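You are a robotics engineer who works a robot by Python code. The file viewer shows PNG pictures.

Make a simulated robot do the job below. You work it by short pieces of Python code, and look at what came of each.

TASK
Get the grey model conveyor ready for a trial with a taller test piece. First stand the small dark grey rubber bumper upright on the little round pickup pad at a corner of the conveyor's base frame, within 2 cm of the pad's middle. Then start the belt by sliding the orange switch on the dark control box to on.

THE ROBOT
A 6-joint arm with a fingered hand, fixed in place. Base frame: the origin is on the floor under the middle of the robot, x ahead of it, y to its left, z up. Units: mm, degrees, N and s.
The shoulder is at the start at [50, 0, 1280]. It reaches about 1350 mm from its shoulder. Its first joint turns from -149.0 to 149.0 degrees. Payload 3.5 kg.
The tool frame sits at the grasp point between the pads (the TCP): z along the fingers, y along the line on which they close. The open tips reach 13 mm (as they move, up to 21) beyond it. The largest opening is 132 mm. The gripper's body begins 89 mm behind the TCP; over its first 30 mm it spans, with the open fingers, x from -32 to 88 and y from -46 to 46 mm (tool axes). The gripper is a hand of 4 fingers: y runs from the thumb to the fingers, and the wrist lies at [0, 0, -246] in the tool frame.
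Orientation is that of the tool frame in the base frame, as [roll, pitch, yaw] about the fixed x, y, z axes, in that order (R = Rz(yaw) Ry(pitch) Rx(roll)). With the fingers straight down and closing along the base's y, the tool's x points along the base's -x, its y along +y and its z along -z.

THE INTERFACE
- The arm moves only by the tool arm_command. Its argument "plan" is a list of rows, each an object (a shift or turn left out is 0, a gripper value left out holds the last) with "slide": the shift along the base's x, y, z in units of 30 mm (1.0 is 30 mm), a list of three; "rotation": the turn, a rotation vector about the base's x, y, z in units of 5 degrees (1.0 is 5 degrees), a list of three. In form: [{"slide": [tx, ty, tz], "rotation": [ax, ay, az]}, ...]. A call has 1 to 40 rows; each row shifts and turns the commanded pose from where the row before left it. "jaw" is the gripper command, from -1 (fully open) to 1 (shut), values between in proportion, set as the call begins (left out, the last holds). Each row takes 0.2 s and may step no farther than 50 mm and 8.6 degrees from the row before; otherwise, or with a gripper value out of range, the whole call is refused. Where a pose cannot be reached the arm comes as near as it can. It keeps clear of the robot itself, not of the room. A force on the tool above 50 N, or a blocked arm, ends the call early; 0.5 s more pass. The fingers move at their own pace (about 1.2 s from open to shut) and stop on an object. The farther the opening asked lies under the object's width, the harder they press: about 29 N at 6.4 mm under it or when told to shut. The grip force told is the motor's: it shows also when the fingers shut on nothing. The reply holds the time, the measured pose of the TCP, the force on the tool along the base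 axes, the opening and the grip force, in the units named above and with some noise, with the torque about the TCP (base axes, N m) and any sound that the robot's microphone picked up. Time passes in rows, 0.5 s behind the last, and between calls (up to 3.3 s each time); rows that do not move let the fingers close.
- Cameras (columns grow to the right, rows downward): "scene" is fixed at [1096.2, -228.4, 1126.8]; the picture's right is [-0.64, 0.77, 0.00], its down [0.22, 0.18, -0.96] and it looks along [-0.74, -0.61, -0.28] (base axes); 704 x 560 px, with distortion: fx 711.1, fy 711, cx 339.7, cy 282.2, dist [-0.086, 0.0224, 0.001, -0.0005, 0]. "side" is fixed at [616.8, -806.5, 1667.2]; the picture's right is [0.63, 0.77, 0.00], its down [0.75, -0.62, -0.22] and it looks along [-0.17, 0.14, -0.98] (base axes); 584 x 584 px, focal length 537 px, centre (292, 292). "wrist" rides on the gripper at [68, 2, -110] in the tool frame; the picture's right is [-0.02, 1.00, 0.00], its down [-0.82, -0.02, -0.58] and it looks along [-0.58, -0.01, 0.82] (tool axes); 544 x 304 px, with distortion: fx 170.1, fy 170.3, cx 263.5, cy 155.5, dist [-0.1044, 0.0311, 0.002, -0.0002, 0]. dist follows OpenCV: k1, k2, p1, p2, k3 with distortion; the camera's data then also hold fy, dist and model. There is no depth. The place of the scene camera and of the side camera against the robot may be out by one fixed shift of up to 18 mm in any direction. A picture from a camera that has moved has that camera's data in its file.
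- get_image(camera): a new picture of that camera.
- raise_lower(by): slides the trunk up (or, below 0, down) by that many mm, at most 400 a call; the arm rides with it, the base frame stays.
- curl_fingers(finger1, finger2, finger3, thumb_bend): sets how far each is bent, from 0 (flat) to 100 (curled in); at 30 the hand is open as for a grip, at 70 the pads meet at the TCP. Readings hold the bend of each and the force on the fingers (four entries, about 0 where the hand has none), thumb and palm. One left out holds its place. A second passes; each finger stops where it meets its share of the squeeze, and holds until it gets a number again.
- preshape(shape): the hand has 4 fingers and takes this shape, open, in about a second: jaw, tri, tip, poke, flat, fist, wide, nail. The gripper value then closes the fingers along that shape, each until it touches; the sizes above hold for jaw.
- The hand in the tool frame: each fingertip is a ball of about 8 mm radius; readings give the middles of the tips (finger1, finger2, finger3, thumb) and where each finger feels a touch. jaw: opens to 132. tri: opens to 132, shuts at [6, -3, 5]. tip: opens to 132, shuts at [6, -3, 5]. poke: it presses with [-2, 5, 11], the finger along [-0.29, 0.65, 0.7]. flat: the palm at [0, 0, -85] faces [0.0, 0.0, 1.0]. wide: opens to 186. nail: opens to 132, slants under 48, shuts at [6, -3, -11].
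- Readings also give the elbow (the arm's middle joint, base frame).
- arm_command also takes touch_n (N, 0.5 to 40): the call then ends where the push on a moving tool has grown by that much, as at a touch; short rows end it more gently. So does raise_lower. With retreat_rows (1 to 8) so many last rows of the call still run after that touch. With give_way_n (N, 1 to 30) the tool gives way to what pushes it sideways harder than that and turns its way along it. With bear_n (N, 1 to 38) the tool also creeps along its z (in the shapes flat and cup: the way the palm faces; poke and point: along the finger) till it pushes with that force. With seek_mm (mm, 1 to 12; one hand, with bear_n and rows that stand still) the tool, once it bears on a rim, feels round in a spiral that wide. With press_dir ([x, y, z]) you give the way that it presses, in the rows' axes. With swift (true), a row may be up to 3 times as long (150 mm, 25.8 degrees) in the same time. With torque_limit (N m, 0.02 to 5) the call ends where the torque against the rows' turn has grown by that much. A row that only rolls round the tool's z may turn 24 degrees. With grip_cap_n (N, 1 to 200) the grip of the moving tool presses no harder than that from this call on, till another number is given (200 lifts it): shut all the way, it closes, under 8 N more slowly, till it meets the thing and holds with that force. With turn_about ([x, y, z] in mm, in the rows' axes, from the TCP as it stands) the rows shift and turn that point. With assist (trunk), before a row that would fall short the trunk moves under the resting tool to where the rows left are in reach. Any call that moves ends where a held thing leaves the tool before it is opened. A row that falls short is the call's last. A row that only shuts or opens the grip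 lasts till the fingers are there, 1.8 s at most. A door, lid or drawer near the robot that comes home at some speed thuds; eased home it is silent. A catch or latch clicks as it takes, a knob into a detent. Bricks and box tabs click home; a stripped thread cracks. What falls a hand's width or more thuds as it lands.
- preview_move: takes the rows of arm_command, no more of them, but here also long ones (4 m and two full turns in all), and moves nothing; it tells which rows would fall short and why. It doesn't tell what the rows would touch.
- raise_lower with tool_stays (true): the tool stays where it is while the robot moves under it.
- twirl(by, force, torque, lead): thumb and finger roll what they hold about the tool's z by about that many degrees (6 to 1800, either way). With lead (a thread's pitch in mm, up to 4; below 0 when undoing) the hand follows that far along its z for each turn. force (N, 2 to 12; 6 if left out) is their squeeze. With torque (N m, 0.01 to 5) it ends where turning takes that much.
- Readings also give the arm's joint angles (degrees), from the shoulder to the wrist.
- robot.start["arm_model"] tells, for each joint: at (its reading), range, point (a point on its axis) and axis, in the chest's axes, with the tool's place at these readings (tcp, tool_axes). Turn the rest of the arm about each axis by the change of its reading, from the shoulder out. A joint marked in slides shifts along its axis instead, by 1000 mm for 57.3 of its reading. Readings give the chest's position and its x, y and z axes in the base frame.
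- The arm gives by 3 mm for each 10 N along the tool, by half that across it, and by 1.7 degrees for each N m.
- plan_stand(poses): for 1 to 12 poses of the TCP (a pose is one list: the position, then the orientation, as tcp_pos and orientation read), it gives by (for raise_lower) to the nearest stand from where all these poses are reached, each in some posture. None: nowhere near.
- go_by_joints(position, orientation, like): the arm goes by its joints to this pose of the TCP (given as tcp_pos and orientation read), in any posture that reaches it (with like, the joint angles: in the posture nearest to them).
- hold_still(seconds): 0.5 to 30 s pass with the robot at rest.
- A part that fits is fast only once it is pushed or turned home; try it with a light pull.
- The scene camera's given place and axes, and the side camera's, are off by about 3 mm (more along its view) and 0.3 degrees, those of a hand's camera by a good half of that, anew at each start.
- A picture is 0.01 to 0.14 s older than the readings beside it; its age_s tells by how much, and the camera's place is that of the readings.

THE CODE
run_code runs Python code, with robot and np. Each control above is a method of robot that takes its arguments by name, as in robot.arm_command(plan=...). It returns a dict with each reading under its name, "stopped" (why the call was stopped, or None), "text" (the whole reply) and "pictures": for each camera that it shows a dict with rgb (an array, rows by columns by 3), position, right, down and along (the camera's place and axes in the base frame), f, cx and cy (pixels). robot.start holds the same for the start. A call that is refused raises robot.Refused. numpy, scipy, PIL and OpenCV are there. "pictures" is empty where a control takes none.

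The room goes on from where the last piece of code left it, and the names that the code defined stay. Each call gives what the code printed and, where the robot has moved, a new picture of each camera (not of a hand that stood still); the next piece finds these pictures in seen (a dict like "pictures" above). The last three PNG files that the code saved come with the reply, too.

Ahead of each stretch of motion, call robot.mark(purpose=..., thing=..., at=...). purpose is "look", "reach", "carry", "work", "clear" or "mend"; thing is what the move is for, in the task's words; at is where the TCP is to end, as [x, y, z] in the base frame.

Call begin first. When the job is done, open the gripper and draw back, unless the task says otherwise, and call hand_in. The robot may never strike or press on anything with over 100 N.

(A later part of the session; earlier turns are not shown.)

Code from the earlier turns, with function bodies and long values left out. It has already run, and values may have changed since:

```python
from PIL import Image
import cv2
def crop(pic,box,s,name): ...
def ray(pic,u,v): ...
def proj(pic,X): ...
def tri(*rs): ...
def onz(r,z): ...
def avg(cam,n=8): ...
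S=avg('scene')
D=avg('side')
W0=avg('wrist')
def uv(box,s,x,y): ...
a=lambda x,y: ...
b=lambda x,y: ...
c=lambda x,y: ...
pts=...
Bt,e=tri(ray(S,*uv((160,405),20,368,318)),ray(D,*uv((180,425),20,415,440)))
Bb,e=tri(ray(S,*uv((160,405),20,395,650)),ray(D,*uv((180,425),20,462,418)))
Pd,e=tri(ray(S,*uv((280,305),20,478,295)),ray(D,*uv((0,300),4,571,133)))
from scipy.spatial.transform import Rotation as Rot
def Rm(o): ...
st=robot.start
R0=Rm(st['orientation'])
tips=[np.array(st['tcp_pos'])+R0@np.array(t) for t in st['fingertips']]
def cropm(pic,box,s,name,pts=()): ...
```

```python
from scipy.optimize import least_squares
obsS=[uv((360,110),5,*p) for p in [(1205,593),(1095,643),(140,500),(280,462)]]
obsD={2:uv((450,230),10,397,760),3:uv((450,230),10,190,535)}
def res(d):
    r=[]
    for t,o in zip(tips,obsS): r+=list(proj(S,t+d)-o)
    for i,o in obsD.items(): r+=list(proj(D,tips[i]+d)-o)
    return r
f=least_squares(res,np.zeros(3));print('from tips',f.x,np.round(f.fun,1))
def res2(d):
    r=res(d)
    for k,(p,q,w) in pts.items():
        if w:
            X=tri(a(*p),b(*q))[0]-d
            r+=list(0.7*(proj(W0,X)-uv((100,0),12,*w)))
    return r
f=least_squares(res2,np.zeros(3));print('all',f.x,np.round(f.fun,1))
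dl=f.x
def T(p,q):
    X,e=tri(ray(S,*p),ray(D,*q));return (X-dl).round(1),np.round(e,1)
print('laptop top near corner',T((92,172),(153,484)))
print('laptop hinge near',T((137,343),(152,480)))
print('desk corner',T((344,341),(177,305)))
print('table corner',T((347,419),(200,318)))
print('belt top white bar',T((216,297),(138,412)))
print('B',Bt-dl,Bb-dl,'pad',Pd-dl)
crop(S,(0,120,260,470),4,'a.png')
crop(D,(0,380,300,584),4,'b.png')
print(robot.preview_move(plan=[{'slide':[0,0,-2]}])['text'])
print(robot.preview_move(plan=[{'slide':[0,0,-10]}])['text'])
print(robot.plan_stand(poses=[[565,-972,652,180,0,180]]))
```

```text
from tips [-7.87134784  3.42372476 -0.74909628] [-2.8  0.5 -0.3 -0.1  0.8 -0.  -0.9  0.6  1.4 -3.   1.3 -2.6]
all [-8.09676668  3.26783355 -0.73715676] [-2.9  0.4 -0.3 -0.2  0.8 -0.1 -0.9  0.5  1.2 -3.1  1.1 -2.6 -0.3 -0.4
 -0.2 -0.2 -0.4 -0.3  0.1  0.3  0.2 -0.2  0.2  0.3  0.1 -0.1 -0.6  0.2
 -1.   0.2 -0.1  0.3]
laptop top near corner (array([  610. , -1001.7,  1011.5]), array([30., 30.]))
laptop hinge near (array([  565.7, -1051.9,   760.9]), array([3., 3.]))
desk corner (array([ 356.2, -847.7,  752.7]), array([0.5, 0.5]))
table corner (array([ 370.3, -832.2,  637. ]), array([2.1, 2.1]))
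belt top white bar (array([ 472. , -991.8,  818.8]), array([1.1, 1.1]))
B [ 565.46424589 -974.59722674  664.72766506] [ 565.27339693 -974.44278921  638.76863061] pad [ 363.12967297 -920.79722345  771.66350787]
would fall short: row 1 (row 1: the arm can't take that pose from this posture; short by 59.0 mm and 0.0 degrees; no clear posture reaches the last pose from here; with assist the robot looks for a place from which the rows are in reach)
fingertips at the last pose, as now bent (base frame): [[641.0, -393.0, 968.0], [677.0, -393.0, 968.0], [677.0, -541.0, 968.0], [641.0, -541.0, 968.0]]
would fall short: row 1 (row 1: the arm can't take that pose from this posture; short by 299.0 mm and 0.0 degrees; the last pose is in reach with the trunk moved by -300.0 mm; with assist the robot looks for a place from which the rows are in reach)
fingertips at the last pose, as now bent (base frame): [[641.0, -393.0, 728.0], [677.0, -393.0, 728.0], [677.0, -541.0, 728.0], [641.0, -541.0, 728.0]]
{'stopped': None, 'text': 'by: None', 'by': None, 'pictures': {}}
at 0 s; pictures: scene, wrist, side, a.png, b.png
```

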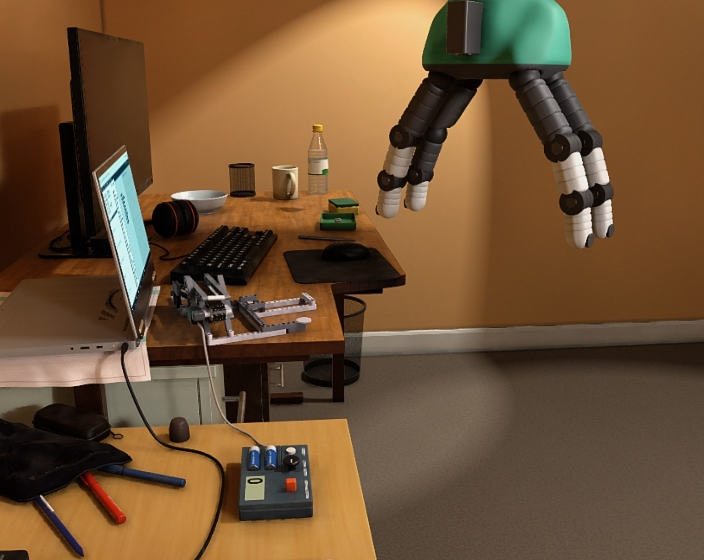

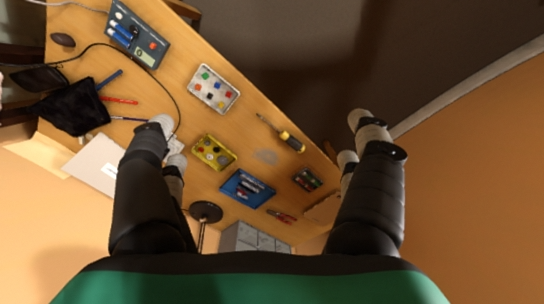

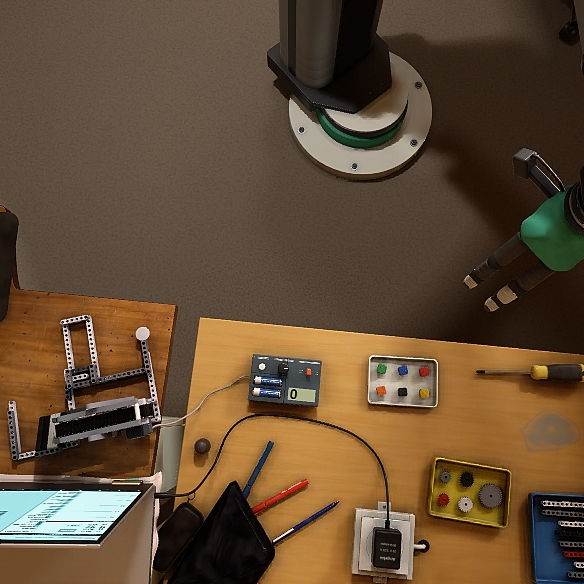

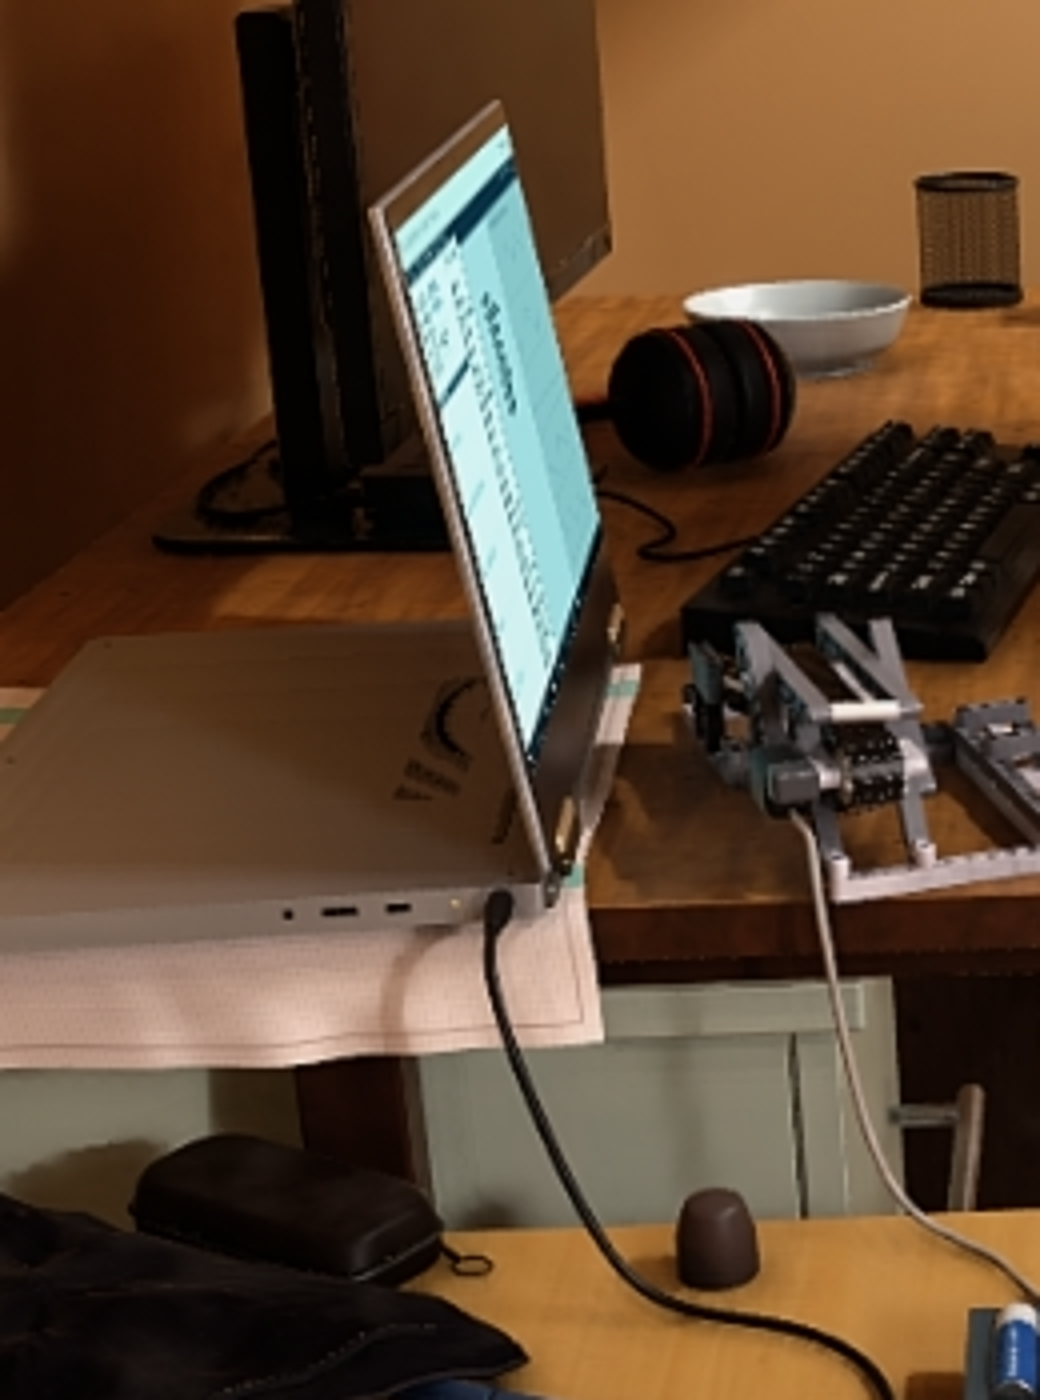

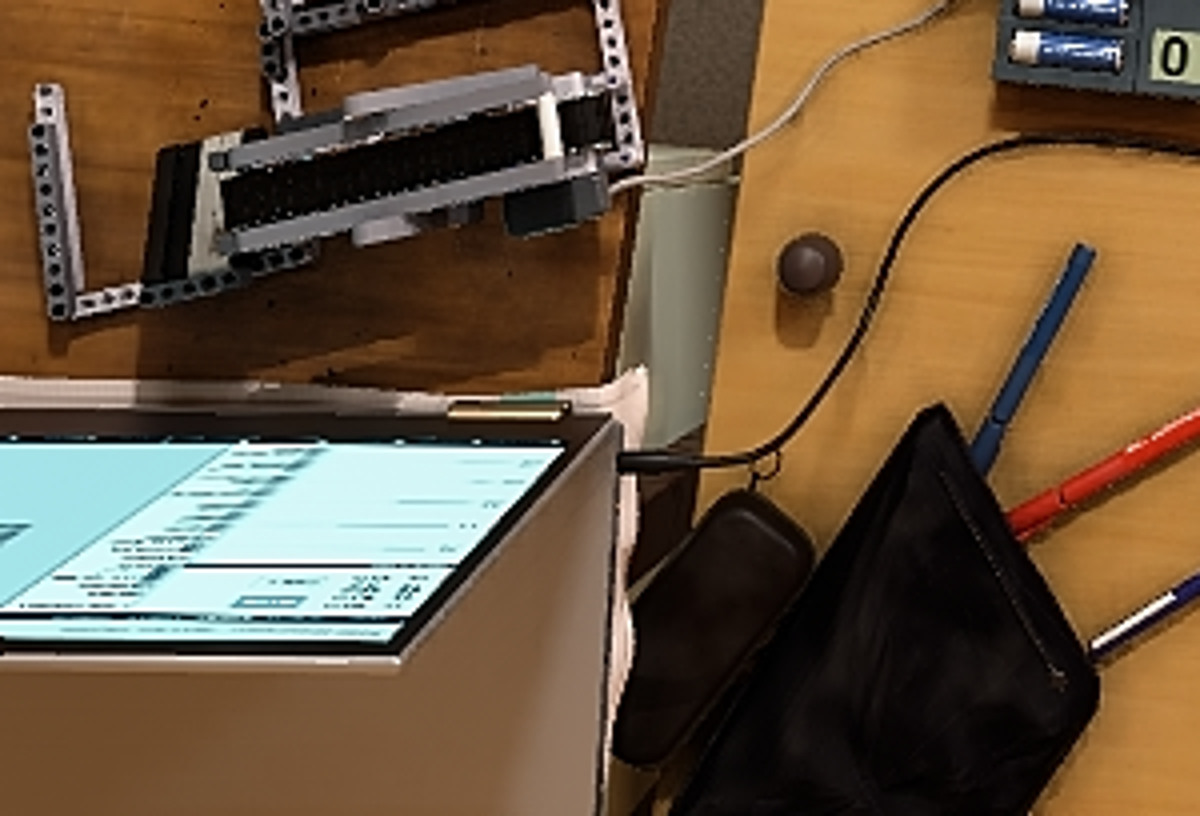

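```python
e1=np.array([0.711,0.703,0]);e1/=np.linalg.norm(e1);e2=np.array([e1[1],-e1[0],0]);ez=np.array([0,0,1.])
B=Bb-dl;PAD=Pd-dl
def loc(X): return np.array([(X-B)@e1,(X-B)@e2,X[2]]).round(1)
def eul(R): return Rot.from_matrix(R).as_euler('xyz',degrees=True)
def Rtool(yaw,lean_x=0,lean_y=0):
    # lean_x: hand body leans toward tool +x ; lean_y: body leans toward tool -y
    return Rm([180,0,yaw])@Rot.from_euler('y',-lean_x,degrees=True).as_matrix()@Rot.from_euler('x',-lean_y,degrees=True).as_matrix()
for lx,ly in [(0,0),(10,0),(15,0),(20,0),(0,5),(10,5),(10,10)]:
    R=Rtool(44.7,lx,ly);p=B+[0,0,20];w=p-246*R[:,2]
    print(lx,ly,loc(w),np.hypot(w[0]-50,w[1]).round(1),robot.plan_stand(poses=[list(p)+list(eul(R))])['text'])
# cables: match by epipolar search
def curve(pl,box,s,n=400):
    pl=np.array([uv(box,s,*p) for p in pl]);t=np.linspace(0,len(pl)-1,n)
    return np.c_[np.interp(t,range(len(pl)),pl[:,0]),np.interp(t,range(len(pl)),pl[:,1])]
def cable(sp,dp):
    cd=curve(dp,(0,380),4)
    for p in sp:
        r=ray(S,*uv((0,120),4,*p))
        best=min((tri(r,ray(D,*q)) for q in cd),key=lambda x:x[1][0])
        print('  ',loc(best[0]-dl),round(best[1][0],1))
print('black');cable([(497,910),(490,970),(510,1050),(550,1150),(590,1240),(640,1295),(720,1318),(820,1340),(880,1385)],[(620,460),(700,460),(750,458),(790,430),(840,365),(875,295),(910,215),(960,165),(1030,142),(1150,145)])
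print('grey');cable([(800,820),(820,900),(835,1000),(860,1110),(900,1200),(960,1240),(1030,1295)],[(610,188),(680,178),(730,155),(785,122),(830,65),(900,30),(950,3)])
print('cloth',loc(T(uv((0,120),4,603,1040),uv((0,380),4,645,368))[0]))
print('laptop top',loc(T(uv((0,120),4,372,210),uv((0,380),4,400,660))[0]))
print('laptop hinge',loc(T(uv((0,120),4,548,880),uv((0,380),4,618,418))[0]))
print('motor',loc(T(uv((0,120),4,795,785),uv((0,380),4,603,195))[0]))
print('frame corner',loc(T(uv((0,120),4,838,865),uv((0,380),4,628,158))[0]))
print('desk edge',loc(onz(ray(D,*uv((0,380),4,612,330)),752)-dl),loc(onz(ray(D,177,305),752)-dl))
print('pad',loc(PAD),'switch',loc(np.array([578,-735.8,674.4])-dl))
```

```text
0 0 [  0.    0.  904.8] 1102.3 by: None
10 0 [ 42.7  -0.  901. ] 1090.7 by: None
15 0 [ 63.7  -0.  896.4] 1085.6 by: None
20 0 [ 84.1  -0.  889.9] 1080.9 by: None
0 5 [ -0.  -21.4 903.8] 1081.8 by: None
10 5 [ 42.5 -21.5 900.1] 1070.0 by: None
10 10 [ 42.1 -42.7 897.4] 1049.6 by: None
black
   [-23.6  70.4 767.3] 0.0
   [-1.000e-01  6.910e+01  7.548e+02] 0.0
   [ 11.4  62.3 730.3] 0.1
   [ 17.5  50.8 695.8] 0.0
   [ 22.6  38.9 664. ] 0.1
   [ 26.6  23.1 644.6] 0.0
   [ 35.4  -4.7 639.6] 0.2
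   [ 53.5 -40.3 640.2] 0.1
   [143.6 -68.9 675.7] 0.0
grey
   [-62.2 -30.8 783.5] 0.3
   [-36.3 -38.9 762.7] 0.0
   [-36.5 -42.1 724.5] 0.0
   [-31.8 -49.1 683.6] 0.0
   [-18.6 -62.8 654.2] 0.0
   [ -7.2 -84.1 643.4] 0.0
   [  26.6 -109.7  639.2] 0.0
cloth [-55.4  44.9 703.5]
laptop top [ -45.4   94.8 1005.5]
laptop hinge [-48.7  57.3 768.4]
motor [-61.2 -29.2 797. ]
frame corner [-61.1 -42.9 766.3]
desk edge [-60.1  25.9 752.7] [ -59.5 -236.6  752.7]
pad [-106.  -180.3  771.7] switch [ 180.3 -152.7  675.1]
at 0 s; pictures: scene, wrist, side
```

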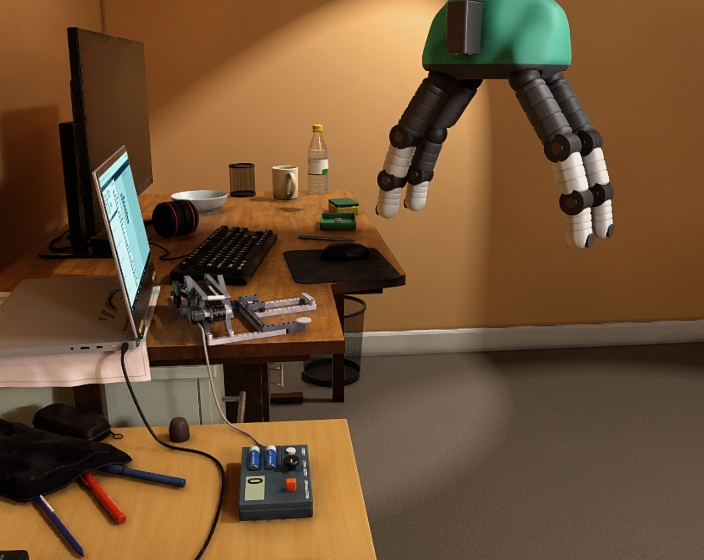

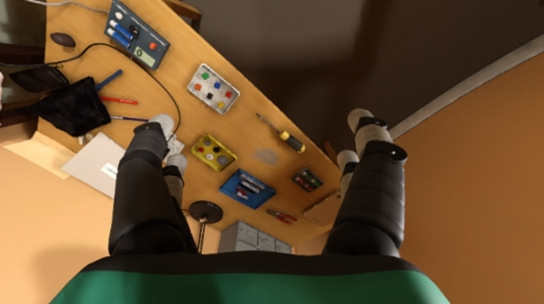

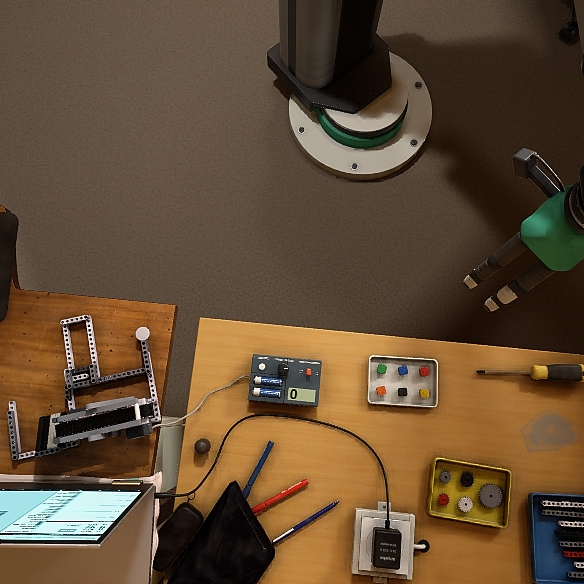

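```python
cur=dict(p=np.array(st['tcp_pos']),R=R0)
def row(p0,R0_,p1,R1):
    return {'slide':list(map(float,(np.array(p1)-p0)/30)),'rotation':list(map(float,Rot.from_matrix(R1@R0_.T).as_rotvec(degrees=True)/5))}
for yaw,lx,ly in [(44.7,0,0),(44.7,10,0),(90,0,0),(90,15,0),(90,30,0),(120,20,0),(0,20,0)]:
    R=Rtool(yaw,lx,ly);p=B.copy();p[2]=1280.5+246*R[2,2];w=p-246*R[:,2]
    print(yaw,lx,ly,loc(w),np.hypot(w[0]-50,w[1]).round(1),robot.preview_move(plan=[row(cur['p'],cur['R'],p,R)])['text'])
```

```text
44.7 0 0 [   0.     0.  1280.5] 1102.3 would fall short: row 1 (row 1: joint 3 at its end (1 is at the shoulder); short by 22.0 mm and 6.0 degrees; no clear posture reaches the last pose from here; with assist the robot looks for a place from which the rows are in reach)
fingertips at the last pose, as now bent (base frame): [[630.0, -1014.0, 1028.0], [605.0, -1040.0, 1028.0], [500.0, -935.0, 1028.0], [526.0, -909.0, 1028.0]]
44.7 10 0 [  42.7   -0.  1280.5] 1090.7 would fall short: row 1 (row 1: joint 3 at its end (1 is at the shoulder); short by 22.0 mm and 6.0 degrees; another posture of the arm reaches the last pose; with assist the robot looks for a place from which the rows are in reach)
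fingertips at the last pose, as now bent (base frame): [[629.0, -1015.0, 1029.0], [604.0, -1040.0, 1035.0], [500.0, -935.0, 1035.0], [525.0, -910.0, 1029.0]]
90 0 0 [   0.     0.  1280.5] 1102.3 every row is in reach
fingertips at the last pose, as now bent (base frame): [[639.0, -956.0, 1028.0], [639.0, -992.0, 1028.0], [491.0, -992.0, 1028.0], [491.0, -956.0, 1028.0]]
90 15 0 [  44.8  -45.3 1280.5] 1046.4 every row is in reach
fingertips at the last pose, as now bent (base frame): [[639.0, -958.0, 1032.0], [639.0, -993.0, 1042.0], [491.0, -993.0, 1041.0], [491.0, -958.0, 1032.0]]
90 30 0 [  86.5  -87.5 1280.5] 995.2 would fall short: row 1 (row 1: the arm can't take that pose from this posture; short by 493.0 mm and 89.0 degrees; another posture of the arm reaches the last pose; with assist the robot looks for a place from which the rows are in reach)
fingertips at the last pose, as now bent (base frame): [[639.0, -961.0, 1053.0], [639.0, -992.0, 1071.0], [491.0, -993.0, 1071.0], [491.0, -961.0, 1053.0]]
120 20 0 [  21.3  -81.4 1280.5] 1018.2 would fall short: row 1 (row 1: the arm can't take that pose from this posture; short by 457.0 mm and 55.0 degrees; another posture of the arm reaches the last pose; with assist the robot looks for a place from which the rows are in reach)
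fingertips at the last pose, as now bent (base frame): [[622.0, -924.0, 1037.0], [639.0, -953.0, 1050.0], [511.0, -1028.0, 1049.0], [494.0, -998.0, 1037.0]]
0 20 0 [  59.8   59.2 1280.5] 1144.0 would fall short: row 1 (row 1: joint 2, 3 at its end (1 is at the shoulder); short by 32.0 mm and 11.0 degrees; no clear posture reaches the last pose from here; with assist the robot looks for a place from which the rows are in reach)
fingertips at the last pose, as now bent (base frame): [[581.0, -1048.0, 1037.0], [547.0, -1048.0, 1050.0], [546.0, -900.0, 1049.0], [580.0, -900.0, 1037.0]]
at 0 s; pictures: scene, wrist, side
```

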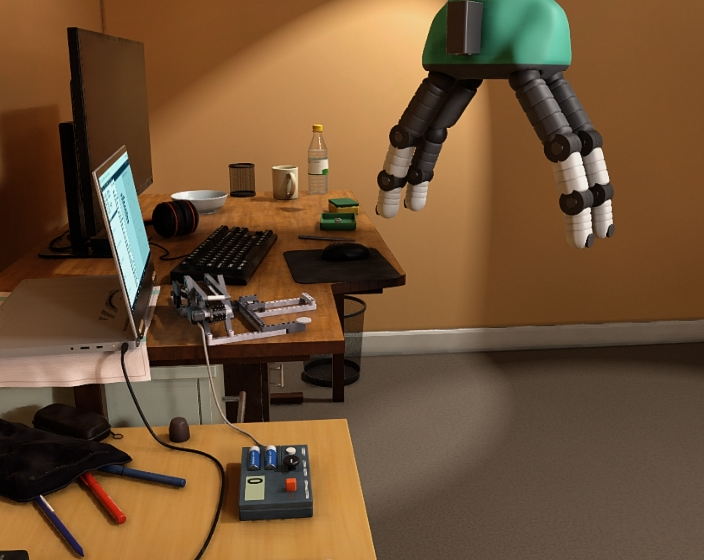

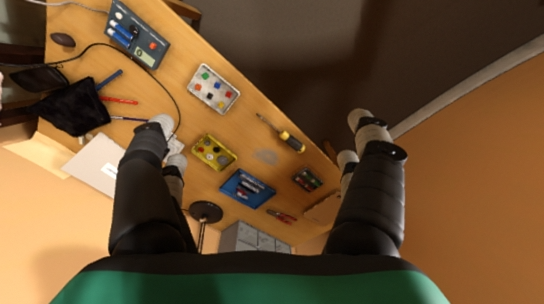

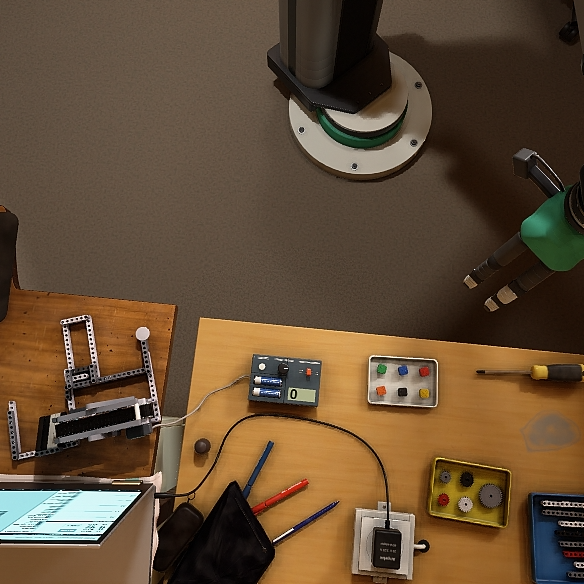

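```python
def ontool(pic,u,v,xt,p=np.array(st['tcp_pos']),R=R0,shift=dl):
    o,d=ray(pic,u,v);o=R.T@(o-shift-p);d=R.T@d
    return (o+d*(xt-o[0])/d[0]).round(1)
for n,q,xt in [('f2 k1',(985,192),-28),('f2 k2',(1058,460),-27),('f2 tip',(1095,643),-18),('f3 k1',(192,133),-28),('f3 k2',(125,352),-27),('f3 tip',(140,500),-18)]:
    print(n,ontool(S,*uv((360,110),5,*q),xt))
crop(S,(370,0,640,260),4,'a.png')
crop(D,(450,120,584,330),5,'b.png')
for n,q,xt in [('f2 base',(527,77),-18),('f3 base',(441,77),-18),('body r',(571,62),0),('body l',(422,62),-18)]:
    print(n,ontool(S,*q,xt))
```

```text
f2 k1 [-28.   59.4 -50.7]
f2 k2 [-27.   71.1 -19. ]
f2 tip [-18.   74.5   5. ]
f3 k1 [-28.  -58.9 -50.6]
f3 k2 [-27.  -70.8 -18.3]
f3 tip [-18.  -74.1   5.3]
f2 base [-18.   32.2 -92.3]
f3 base [-18.  -31.2 -91.5]
body r [   0.    53.  -101.9]
body l [ -18.   -46.9 -101.5]
at 0 s; pictures: a.png, b.png
```

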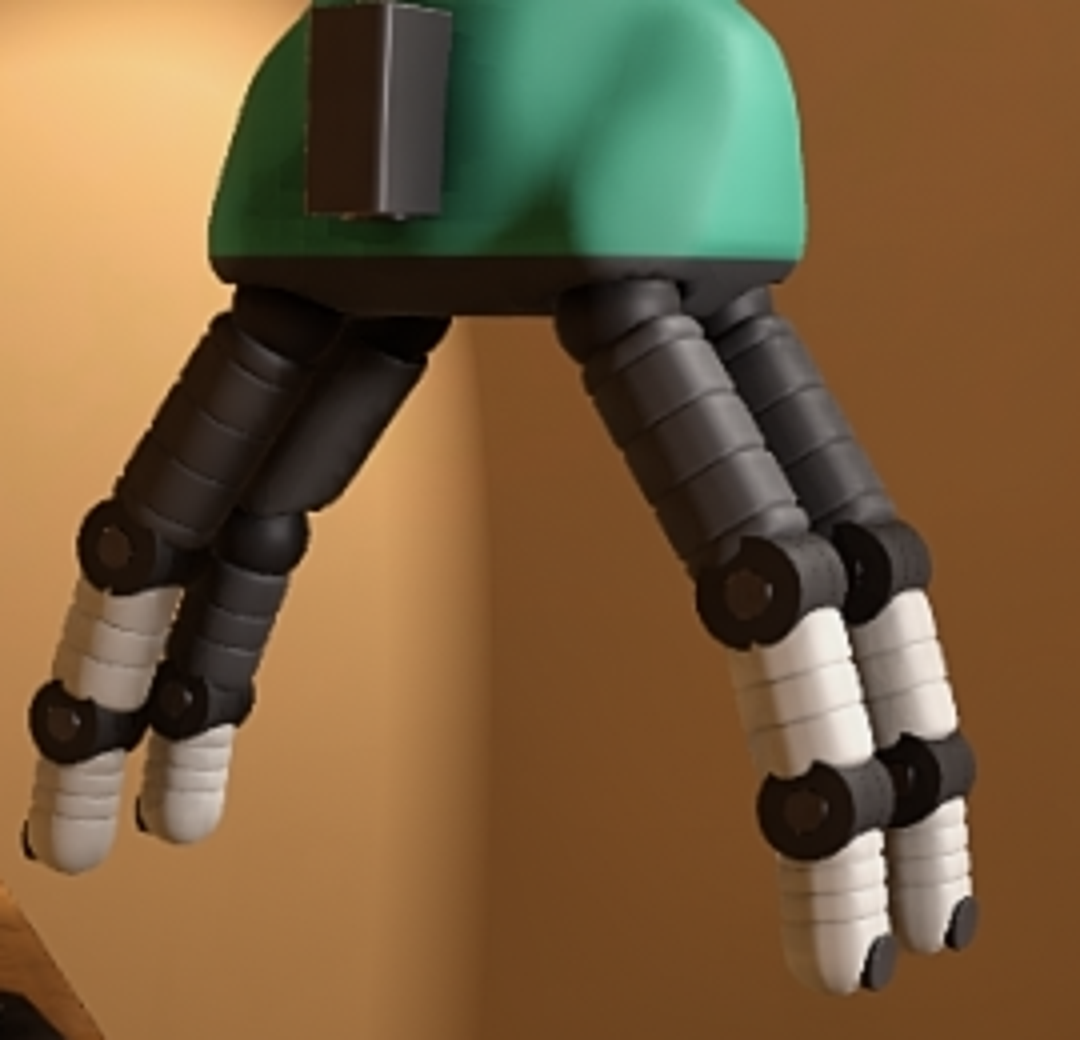

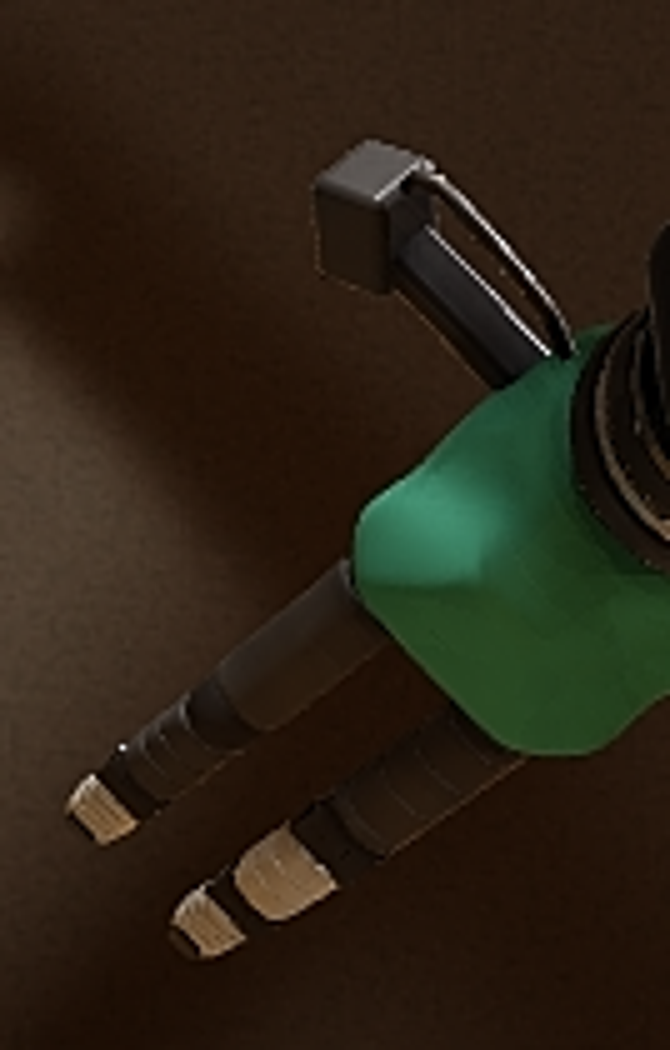

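```python
def finger(y_tip):
    best=None
    for f in np.linspace(0,1,201):
        th=34+(8.2-34)*f;a_=13.5+(28.4-13.5)*f
        P_=[np.array([31,-92.])]
        for L,an in zip((50,34,24),(th,th-a_,th-2*a_)):
            P_.append(P_[-1]+L*np.array([np.sin(np.radians(an)),np.cos(np.radians(an))]))
        if best is None or abs(P_[-1][0]-y_tip)<abs(best[-1][0]-y_tip): best=P_
    return np.array(best)
def hand_spheres(y_tip):
    F=finger(y_tip);out=[]
    for sx in(-18,18):
        for sy in(-1,1):
            for i,r in enumerate((11,10,8.5)):
                for t in np.linspace(0,1,6):
                    q=F[i]+(F[i+1]-F[i])*t;out.append([sx,sy*q[0],q[1],r])
    for x in(-20,0,20):
        for y in(-34,-17,0,17,34):
            for z in(-101,-113,-125): out.append([x,y,z,13])
    for z in(-110,-125):
        for x in (-27,): out.append([x,0,z,10])
    for z in range(-150,-300,-20): out.append([0,0,z,42])
    out.append([72,0,-118,24])
    return np.array(out)
def dense(pl,n=12):
    pl=np.array(pl,float);return np.vstack([np.linspace(pl[i],pl[i+1],n) for i in range(len(pl)-1)])
black=dense([(-48,70,767),(-23.6,70.4,767.3),(0,69,755),(11.4,62.3,730),(17.5,50.8,696),(22.6,38.9,664),(26.6,23.1,644.6),(35.4,-4.7,640),(53.5,-40,640)])
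grey=dense([(-62,-31,783),(-44,-35,779),(-36.3,-39,763),(-36.5,-42,724),(-32,-49,684),(-18.6,-63,654),(-7,-84,643),(26,-110,640)])
lap=np.vstack([dense([(-48,55,765),(-45,95,1005)],40),dense([(-48,55,765),(-48,200,765)],30),dense([(-54,43,700),(-54,43,755)]),dense([(-52,43,700),(-50,200,700)],30)])
desk=np.vstack([dense([(-59,-236,z),(-59,60,z)],60) for z in (730,752)]+[dense([(-59,-45,766),(-59,-20,800),(-75,-60,820)])])
Lm=np.array([e1,e2,ez])
def clear(R,tcp,y_tip,sweep=np.arange(0,200,8)):
    H=hand_spheres(y_tip);X=(H[:,:3]@R.T+tcp-[B[0],B[1],0])@Lm.T
    o={}
    for n,O,r in(('black',black,2),('grey',grey,2),('lap',lap,0),('desk',desk,0)):
        dxy=((X[:,None,:2]-O[None,:,:2])**2).sum(-1);dz=np.maximum(X[:,None,2]-O[None,:,2],0)
        o[n]=round(float((np.sqrt(dxy+dz**2)-H[:,3:4]-r).min()),1)
    return o
print(finger(24).round(1),finger(12).round(1))
out=[]
for yaw in range(-15,50,5):
    for lx in(-10,-5,0,5,10):
        for ly in(0,5,10,15):
            R=Rtool(yaw,lx,ly);tcp=B+[0,0,14]-R@[0,0,7]
            w=tcp-246*R[:,2];rad=np.hypot(w[0]-50,w[1])
            c_=clear(R,tcp,23)
            if rad<1100: out.append((min(c_.values()),yaw,lx,ly,round(rad),c_))
out.sort(key=lambda x:-x[0])
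for o in out[:12]:print(o)
print()
for o in [o for o in out if o[3]<=10 and o[2]==0][:8]:print(o)
```

```text
[[ 31.  -92. ]
 [ 43.6 -43.6]
 [ 37.7 -10.1]
 [ 24.1   9.6]] [[ 31.  -92. ]
 [ 39.5 -42.7]
 [ 29.1 -10.3]
 [ 12.    6.6]]
(5.2, 20, -5, 0, 1099, {'black': 6.6, 'grey': 5.2, 'lap': 7.9, 'desk': 6.4})
(4.9, 15, -5, 0, 1098, {'black': 5.3, 'grey': 6.5, 'lap': 8.9, 'desk': 4.9})
(4.4, 20, 0, 5, 1080, {'black': 4.4, 'grey': 13.1, 'lap': 14.7, 'desk': 15.6})
(4.4, 25, 0, 15, 1037, {'black': 4.4, 'grey': 9.3, 'lap': 21.3, 'desk': 21.4})
(4.1, 25, 0, 10, 1058, {'black': 4.1, 'grey': 9.3, 'lap': 19.3, 'desk': 19.7})
(3.9, 10, -5, 0, 1096, {'black': 4.1, 'grey': 6.3, 'lap': 11.1, 'desk': 3.9})
(3.9, 20, -5, 5, 1078, {'black': 5.1, 'grey': 3.9, 'lap': 12.6, 'desk': 10.8})
(3.6, 25, 0, 5, 1080, {'black': 3.6, 'grey': 12.4, 'lap': 15.3, 'desk': 18.0})
(3.4, 20, 0, 10, 1059, {'black': 3.4, 'grey': 10.8, 'lap': 19.3, 'desk': 17.5})
(3.4, 20, 5, 10, 1062, {'black': 3.4, 'grey': 16.5, 'lap': 20.4, 'desk': 20.6})
(3.2, 15, -5, 5, 1076, {'black': 3.7, 'grey': 3.2, 'lap': 13.9, 'desk': 9.3})
(3.2, 25, -5, 5, 1079, {'black': 5.3, 'grey': 3.2, 'lap': 12.2, 'desk': 9.6})

(4.4, 20, 0, 5, 1080, {'black': 4.4, 'grey': 13.1, 'lap': 14.7, 'desk': 15.6})
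(4.1, 25, 0, 10, 1058, {'black': 4.1, 'grey': 9.3, 'lap': 19.3, 'desk': 19.7})
(3.6, 25, 0, 5, 1080, {'black': 3.6, 'grey': 12.4, 'lap': 15.3, 'desk': 18.0})
(3.4, 20, 0, 10, 1059, {'black': 3.4, 'grey': 10.8, 'lap': 19.3, 'desk': 17.5})
(2.9, 15, 0, 5, 1081, {'black': 2.9, 'grey': 13.3, 'lap': 15.0, 'desk': 13.2})
(1.8, 15, 0, 10, 1060, {'black': 1.8, 'grey': 12.8, 'lap': 20.0, 'desk': 15.6})
(1.4, 10, 0, 5, 1081, {'black': 1.4, 'grey': 13.9, 'lap': 16.1, 'desk': 11.2})
(1.4, 30, 0, 10, 1058, {'black': 1.4, 'grey': 8.4, 'lap': 20.0, 'desk': 22.0})
at 0 s; pictures: none, as the robot has not moved
```

```python
from scipy.spatial.transform import Slerp
last=dict(st)
def pose(): return np.array(last['tcp_pos'],float),Rm(last['orientation'])
def upd(r,show=True):
    global last
    last=r
    if show: print(r['text'])
    return r
def ease(n):
    t=np.linspace(0,1,n+1);v=np.minimum(1,np.minimum(t[:-1]+.5/n,1-t[:-1]-.5/n)/0.25)
    return np.r_[0,np.cumsum(v)]/v.sum()
def level_path(xy,R1,n,via=None):
    # the wrist stays at its height; TCP ends at xy
    p0,Ra=pose();w0=p0-246*Ra[:,2]
    w1=np.r_[np.array(xy[:2])-246*R1[:2,2],w0[2]]
    sl=Slerp([0,1],Rot.from_matrix([Ra,R1]));rows=[];pp,Rp=p0,Ra
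    for s in ease(n)[1:]:
        s=min(s,1);Rs=sl(s).as_matrix()
        w=w0+(w1-w0)*s if via is None else (1-s)**2*w0+2*s*(1-s)*np.r_[via[:2],w0[2]]+s*s*w1
        p=w+246*Rs[:,2];rows.append(row(pp,Rp,p,Rs));pp,Rp=p,Rs
    return rows,pp
RG=Rtool(20,-2,5)
G=B+[0,0,14]-RG@[0,0,7]
print(G,clear(RG,G,23))
rows,pe=level_path(G,RG,26)
print(max(np.linalg.norm(r['slide'])*30 for r in rows),max(np.linalg.norm(r['rotation'])*5 for r in rows),pe)
pv=robot.preview_move(plan=rows)['text'];print(pv)
if pv.startswith('every row'):
    robot.mark(purpose='reach',thing='small dark grey rubber bumper',at=[float(x) for x in G])
    upd(robot.arm_command(plan=rows,jaw=1-2*30/132))
    W1=avg('wrist',4);S1=avg('scene',2)
    upd(robot.raise_lower(by=float(800-last['tcp_pos'][2])))
```

```text
[ 564.83604376 -973.95272831  659.73774552] {'black': 4.7, 'grey': 9.3, 'lap': 13.8, 'desk': 13.8}
27.34533459232629 8.189599170139271 [ 564.83604376 -973.95272831 1035.58501589]
would fall short: row 16 (row 16: the arm can't take that pose from this posture; short by 10.0 mm and 3.0 degrees; another posture of the arm reaches the last pose; with assist the robot looks for a place from which the rows are in reach)
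fingertips at the last pose, as now bent (base frame): [[607.0, -1037.0, 1037.0], [573.0, -1050.0, 1035.0], [523.0, -911.0, 1022.0], [557.0, -899.0, 1023.0]]
at 0 s; pictures: scene, wrist, side
```

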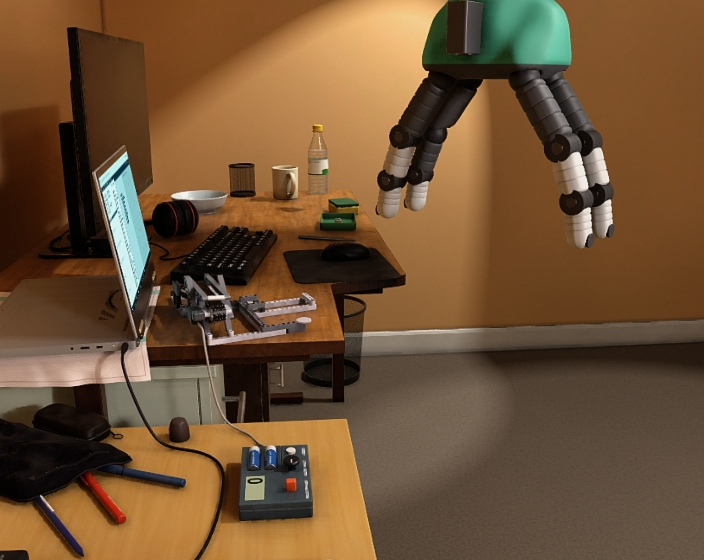

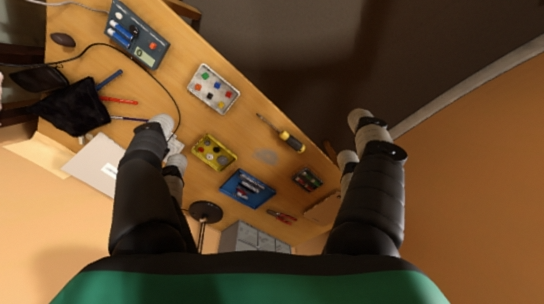

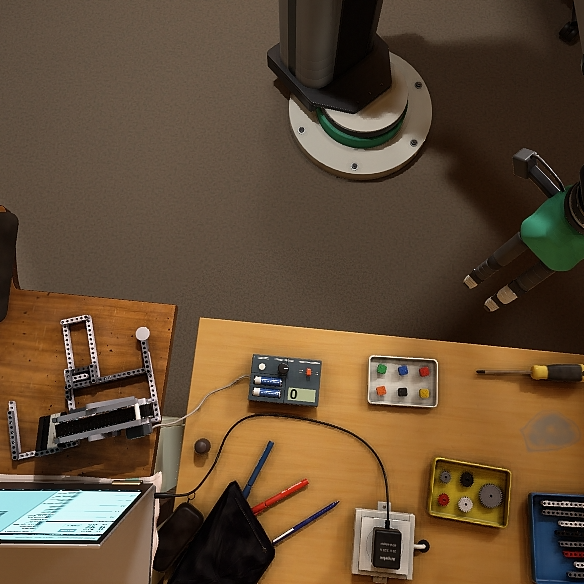

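```python
def pvw(rows): return robot.preview_move(plan=rows)['text'].split('\n')[0]
p0,Ra=pose()
for yaw in (120,90,60,30,10):
    rows,pe=level_path(p0,Rtool(yaw),26);print('in place',yaw,pvw(rows))
for args in [(90,0,0),(60,0,0),(44.7,0,0),(20,0,0),(20,0,5),(90,0,5),(90,5,0)]:
    rows,pe=level_path(G,Rtool(*args),26);print(args,pvw(rows))
```

```text
in place 120 every row is in reach
in place 90 every row is in reach
in place 60 every row is in reach
in place 30 every row is in reach
in place 10 every row is in reach
(90, 0, 0) would fall short: row 16 (row 16: the arm can't take that pose from this posture; short by 9.0 mm and 2.0 degrees; no clear posture reaches the last pose from here; with assist the robot looks for a place from which the rows are in reach)
(60, 0, 0) would fall short: row 16 (row 16: the arm can't take that pose from this posture; short by 9.0 mm and 2.0 degrees; no clear posture reaches the last pose from here; with assist the robot looks for a place from which the rows are in reach)
(44.7, 0, 0) would fall short: row 16 (row 16: the arm can't take that pose from this posture; short by 9.0 mm and 2.0 degrees; no clear posture reaches the last pose from here; with assist the robot looks for a place from which the rows are in reach)
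(20, 0, 0) would fall short: row 16 (row 16: the arm can't take that pose from this posture; short by 9.0 mm and 3.0 degrees; no clear posture reaches the last pose from here; with assist the robot looks for a place from which the rows are in reach)
(20, 0, 5) would fall short: row 16 (row 16: the arm can't take that pose from this posture; short by 18.0 mm and 5.0 degrees; another posture of the arm reaches the last pose; with assist the robot looks for a place from which the rows are in reach)
(90, 0, 5) would fall short: row 16 (row 16: the arm can't take that pose from this posture; short by 9.0 mm and 2.0 degrees; another posture of the arm reaches the last pose; with assist the robot looks for a place from which the rows are in reach)
(90, 5, 0) would fall short: row 16 (row 16: the arm can't take that pose from this posture; short by 9.0 mm and 2.0 degrees; another posture of the arm reaches the last pose; with assist the robot looks for a place from which the rows are in reach)
at 0 s; pictures: scene, wrist, side
```

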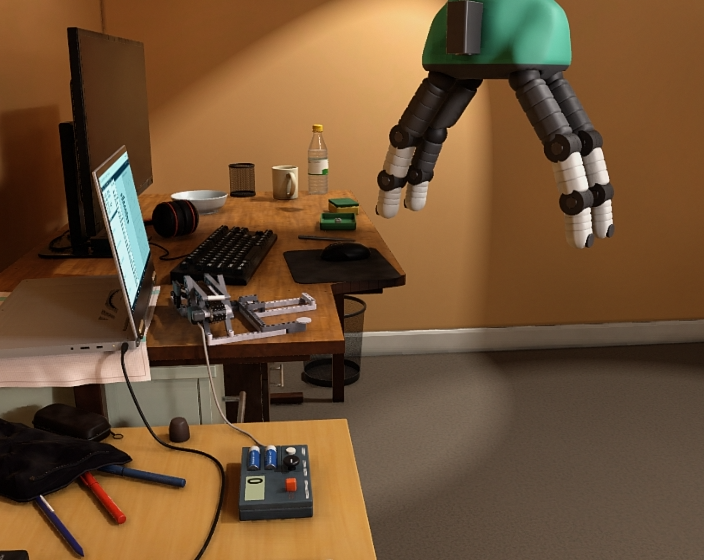

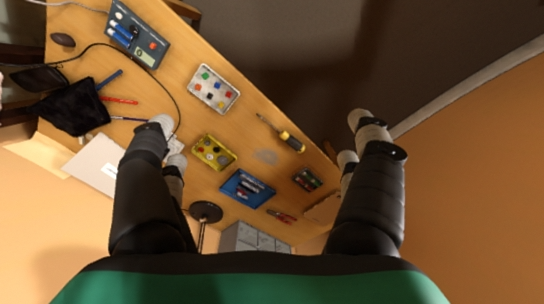

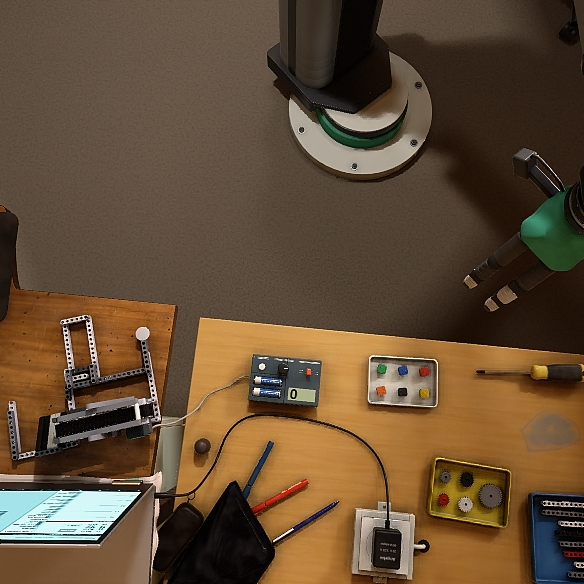

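```python
import re
def short(t): return t[:150]
u=np.array([p0[0]-50,p0[1],0]);r0=np.linalg.norm(u);u/=r0
for step in (10,20,40):
    n=int(330/step)
    print('radial',step,short(pvw([{'slide':list(u*step/30)}]*n)))
for n in (12,20,40):
    d=np.r_[G[:2]-p0[:2],0]
    print('line',n,short(pvw([{'slide':list(d/n/30),'rotation':[0,0,-min(90/n,8)/5]}]*n)))
for r_ in (900,950,1000,1050,1080,1100):
    w=np.array([50,0,0])+r_*np.array([.467,-.884,0]);w[2]=p0[2]
    print(r_,short(pvw([row(p0,Ra,w,Rtool(90))])),'|',robot.plan_stand(poses=[[w[0],w[1],660,180,0,20]])['text'])
```

```text
radial 10 every row is in reach
radial 20 every row is in reach
radial 40 every row is in reach
line 12 every row is in reach
line 20 would fall short: row 16 (row 16: the arm can't take that pose from this posture; short by 9.0 mm and 2.0 degrees; no clear posture reaches the last p
line 40 every row is in reach
900 every row is in reach | by: None
950 every row is in reach | by: None
1000 every row is in reach | by: None
1050 every row is in reach | by: None
1080 every row is in reach | by: None
1100 every row is in reach | by: None
at 0 s; pictures: scene, wrist, side
```

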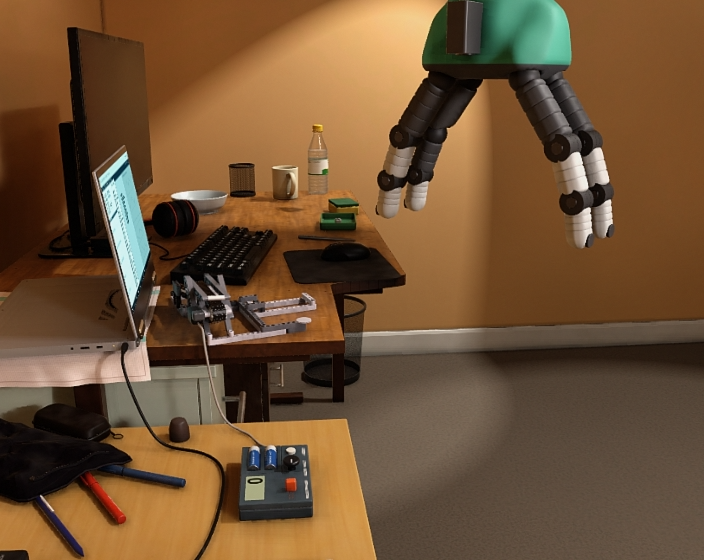

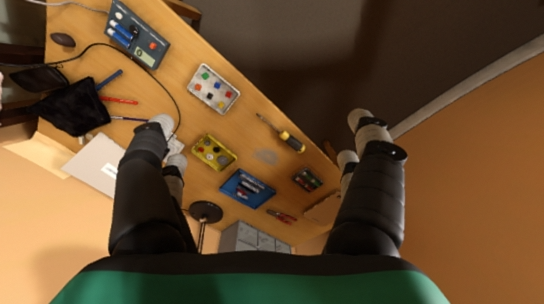

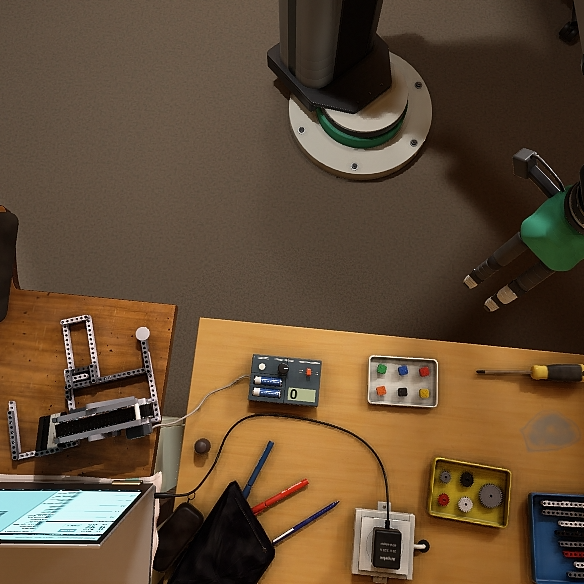

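```python
for n in (25,28,30,34,40):
    for dz in (0,-1,1):
        rows,pe=level_path(G,RG,n)
        rows[0]['slide'][2]+=dz/30
        print(n,dz,short(pvw(rows)))
```

```text
25 0 would fall short: row 16 (row 16: the arm can't take that pose from this posture; short by 19.0 mm and 6.0 degrees; another posture of the arm reaches
25 -1 every row is in reach
25 1 would fall short: row 14 (row 14: the arm can't take that pose from this posture; short by 19.0 mm and 6.0 degrees; another posture of the arm reaches
28 0 would fall short: row 16 (row 16: the arm can't take that pose from this posture; short by 13.0 mm and 4.0 degrees; another posture of the arm reaches
28 -1 every row is in reach
28 1 would fall short: row 14 (row 14: the arm can't take that pose from this posture; short by 13.0 mm and 4.0 degrees; another posture of the arm reaches
30 0 would fall short: row 16 (row 16: the arm can't take that pose from this posture; short by 12.0 mm and 4.0 degrees; another posture of the arm reaches
30 -1 every row is in reach
30 1 would fall short: row 14 (row 14: the arm can't take that pose from this posture; short by 12.0 mm and 4.0 degrees; another posture of the arm reaches
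34 0 every row is in reach
34 -1 every row is in reach
34 1 would fall short: row 16 (row 16: the arm can't take that pose from this posture; short by 21.0 mm and 6.0 degrees; another posture of the arm reaches
40 0 every row is in reach
40 -1 every row is in reach
40 1 would fall short: row 16 (row 16: the arm can't take that pose from this posture; short by 9.0 mm and 3.0 degrees; another posture of the arm reaches
at 0 s; pictures: scene, wrist, side
```

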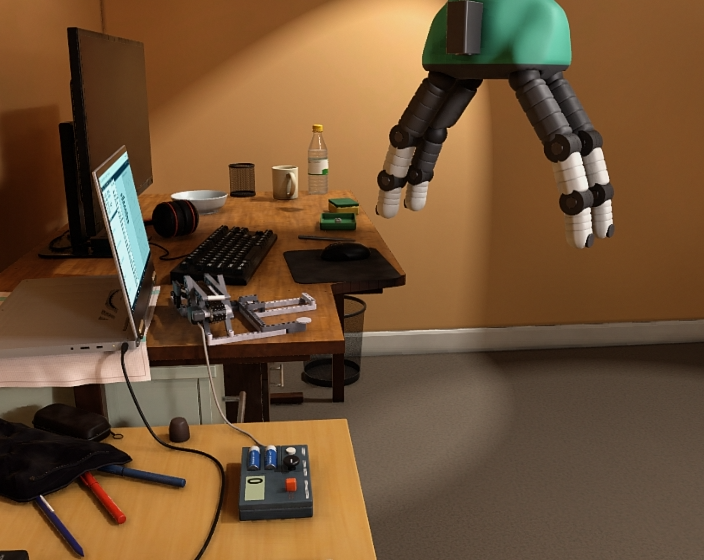

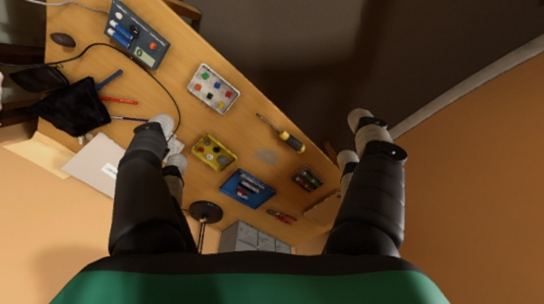

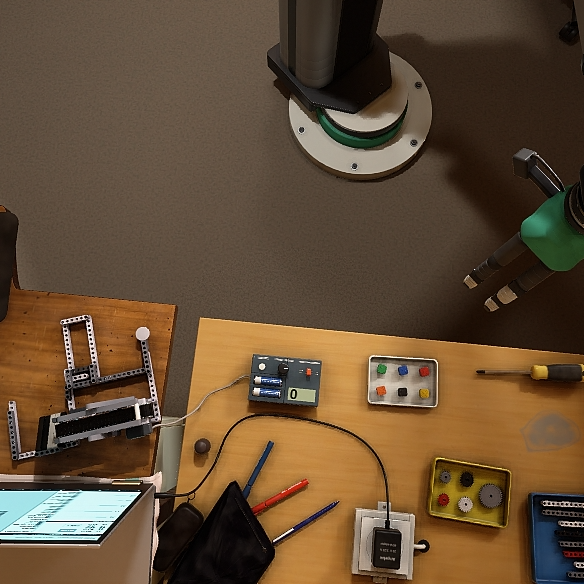

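```python
rows,pe=level_path(G,RG,28)
for r_ in rows[:6]: r_['slide'][2]-=1.2/6/30
pv=pvw(rows);print(pv)
if pv.startswith('every row'):
    robot.mark(purpose='reach',thing='small dark grey rubber bumper',at=[float(x) for x in G])
    upd(robot.arm_command(plan=rows,jaw=1-2*30/132))
    W1=avg('wrist',4)
    p,R=pose();err=np.linalg.norm((p-G)[:2]);ang=np.degrees(Rot.from_matrix(R@RG.T).magnitude());print(err,ang)
    if err<4 and ang<2 and not last['stopped']:
        upd(robot.raise_lower(by=float(805-last['tcp_pos'][2])))
```

```text
every row is in reach
time: 6.2
tcp_pos: [562.1, -974.5, 1034.8]
orientation: [174.8, -1.9, 20.3]
contact_force: [0.0, -0.1, 0.5]
wrist_torque: [0.01, 0.02, -0.02]
finger_gap: 29.3
grip_force: 0.1
shape: jaw
bend: [61.0, 61.0, 61.0, 62.0]
finger forces: [0.0, 0.0, 0.0, 0.0, 0.1, 0.0]
fingertips: [[17.7, 23.4, 4.5], [-17.8, 22.8, 5.6], [-17.6, -23.9, 4.7], [18.0, -22.4, 4.5]]
joint angles: [62.5, 0.0, 16.4, 17.9, 1.3, -84.6, 7.3]
elbow: [502.2, -867.7, 1281.8]
joints allow a turn about the tool's z of: [160.0, -180.0]
trunk travel left (down, up): [-945.0, 25.0]
chest position: [0.2, 0.5, 1279.1]
chest axes: [[1.0, 0.0, 0.0], [0.0, 1.0, 0.0], [0.0, 0.0, 1.0]]
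2.7902404435555823 0.36866867664852737
time: 9.1
tcp_pos: [564.1, -974.2, 804.1]
orientation: [174.8, -1.9, 20.3]
contact_force: [-0.2, 0.4, 0.1]
wrist_torque: [-0.01, 0.03, 0.02]
finger_gap: 29.3
grip_force: 0.0
shape: jaw
bend: [61.0, 61.0, 61.0, 62.0]
finger forces: [0.1, 0.1, 0.0, 0.0, 0.1, 0.0]
fingertips: [[17.7, 23.4, 4.5], [-17.8, 22.8, 5.6], [-17.6, -23.9, 4.7], [18.0, -22.4, 4.5]]
joint angles: [62.5, 0.0, 16.4, 17.9, 1.3, -84.6, 7.2]
elbow: [502.5, -867.8, 1048.6]
trunk travel left (down, up): [-715.0, 255.0]
chest position: [0.2, 0.9, 1048.4]
chest axes: [[1.0, 0.0, 0.0], [0.0, 1.0, 0.0], [0.0, 0.0, 1.0]]
at 9 s; pictures: scene, wrist, side
```

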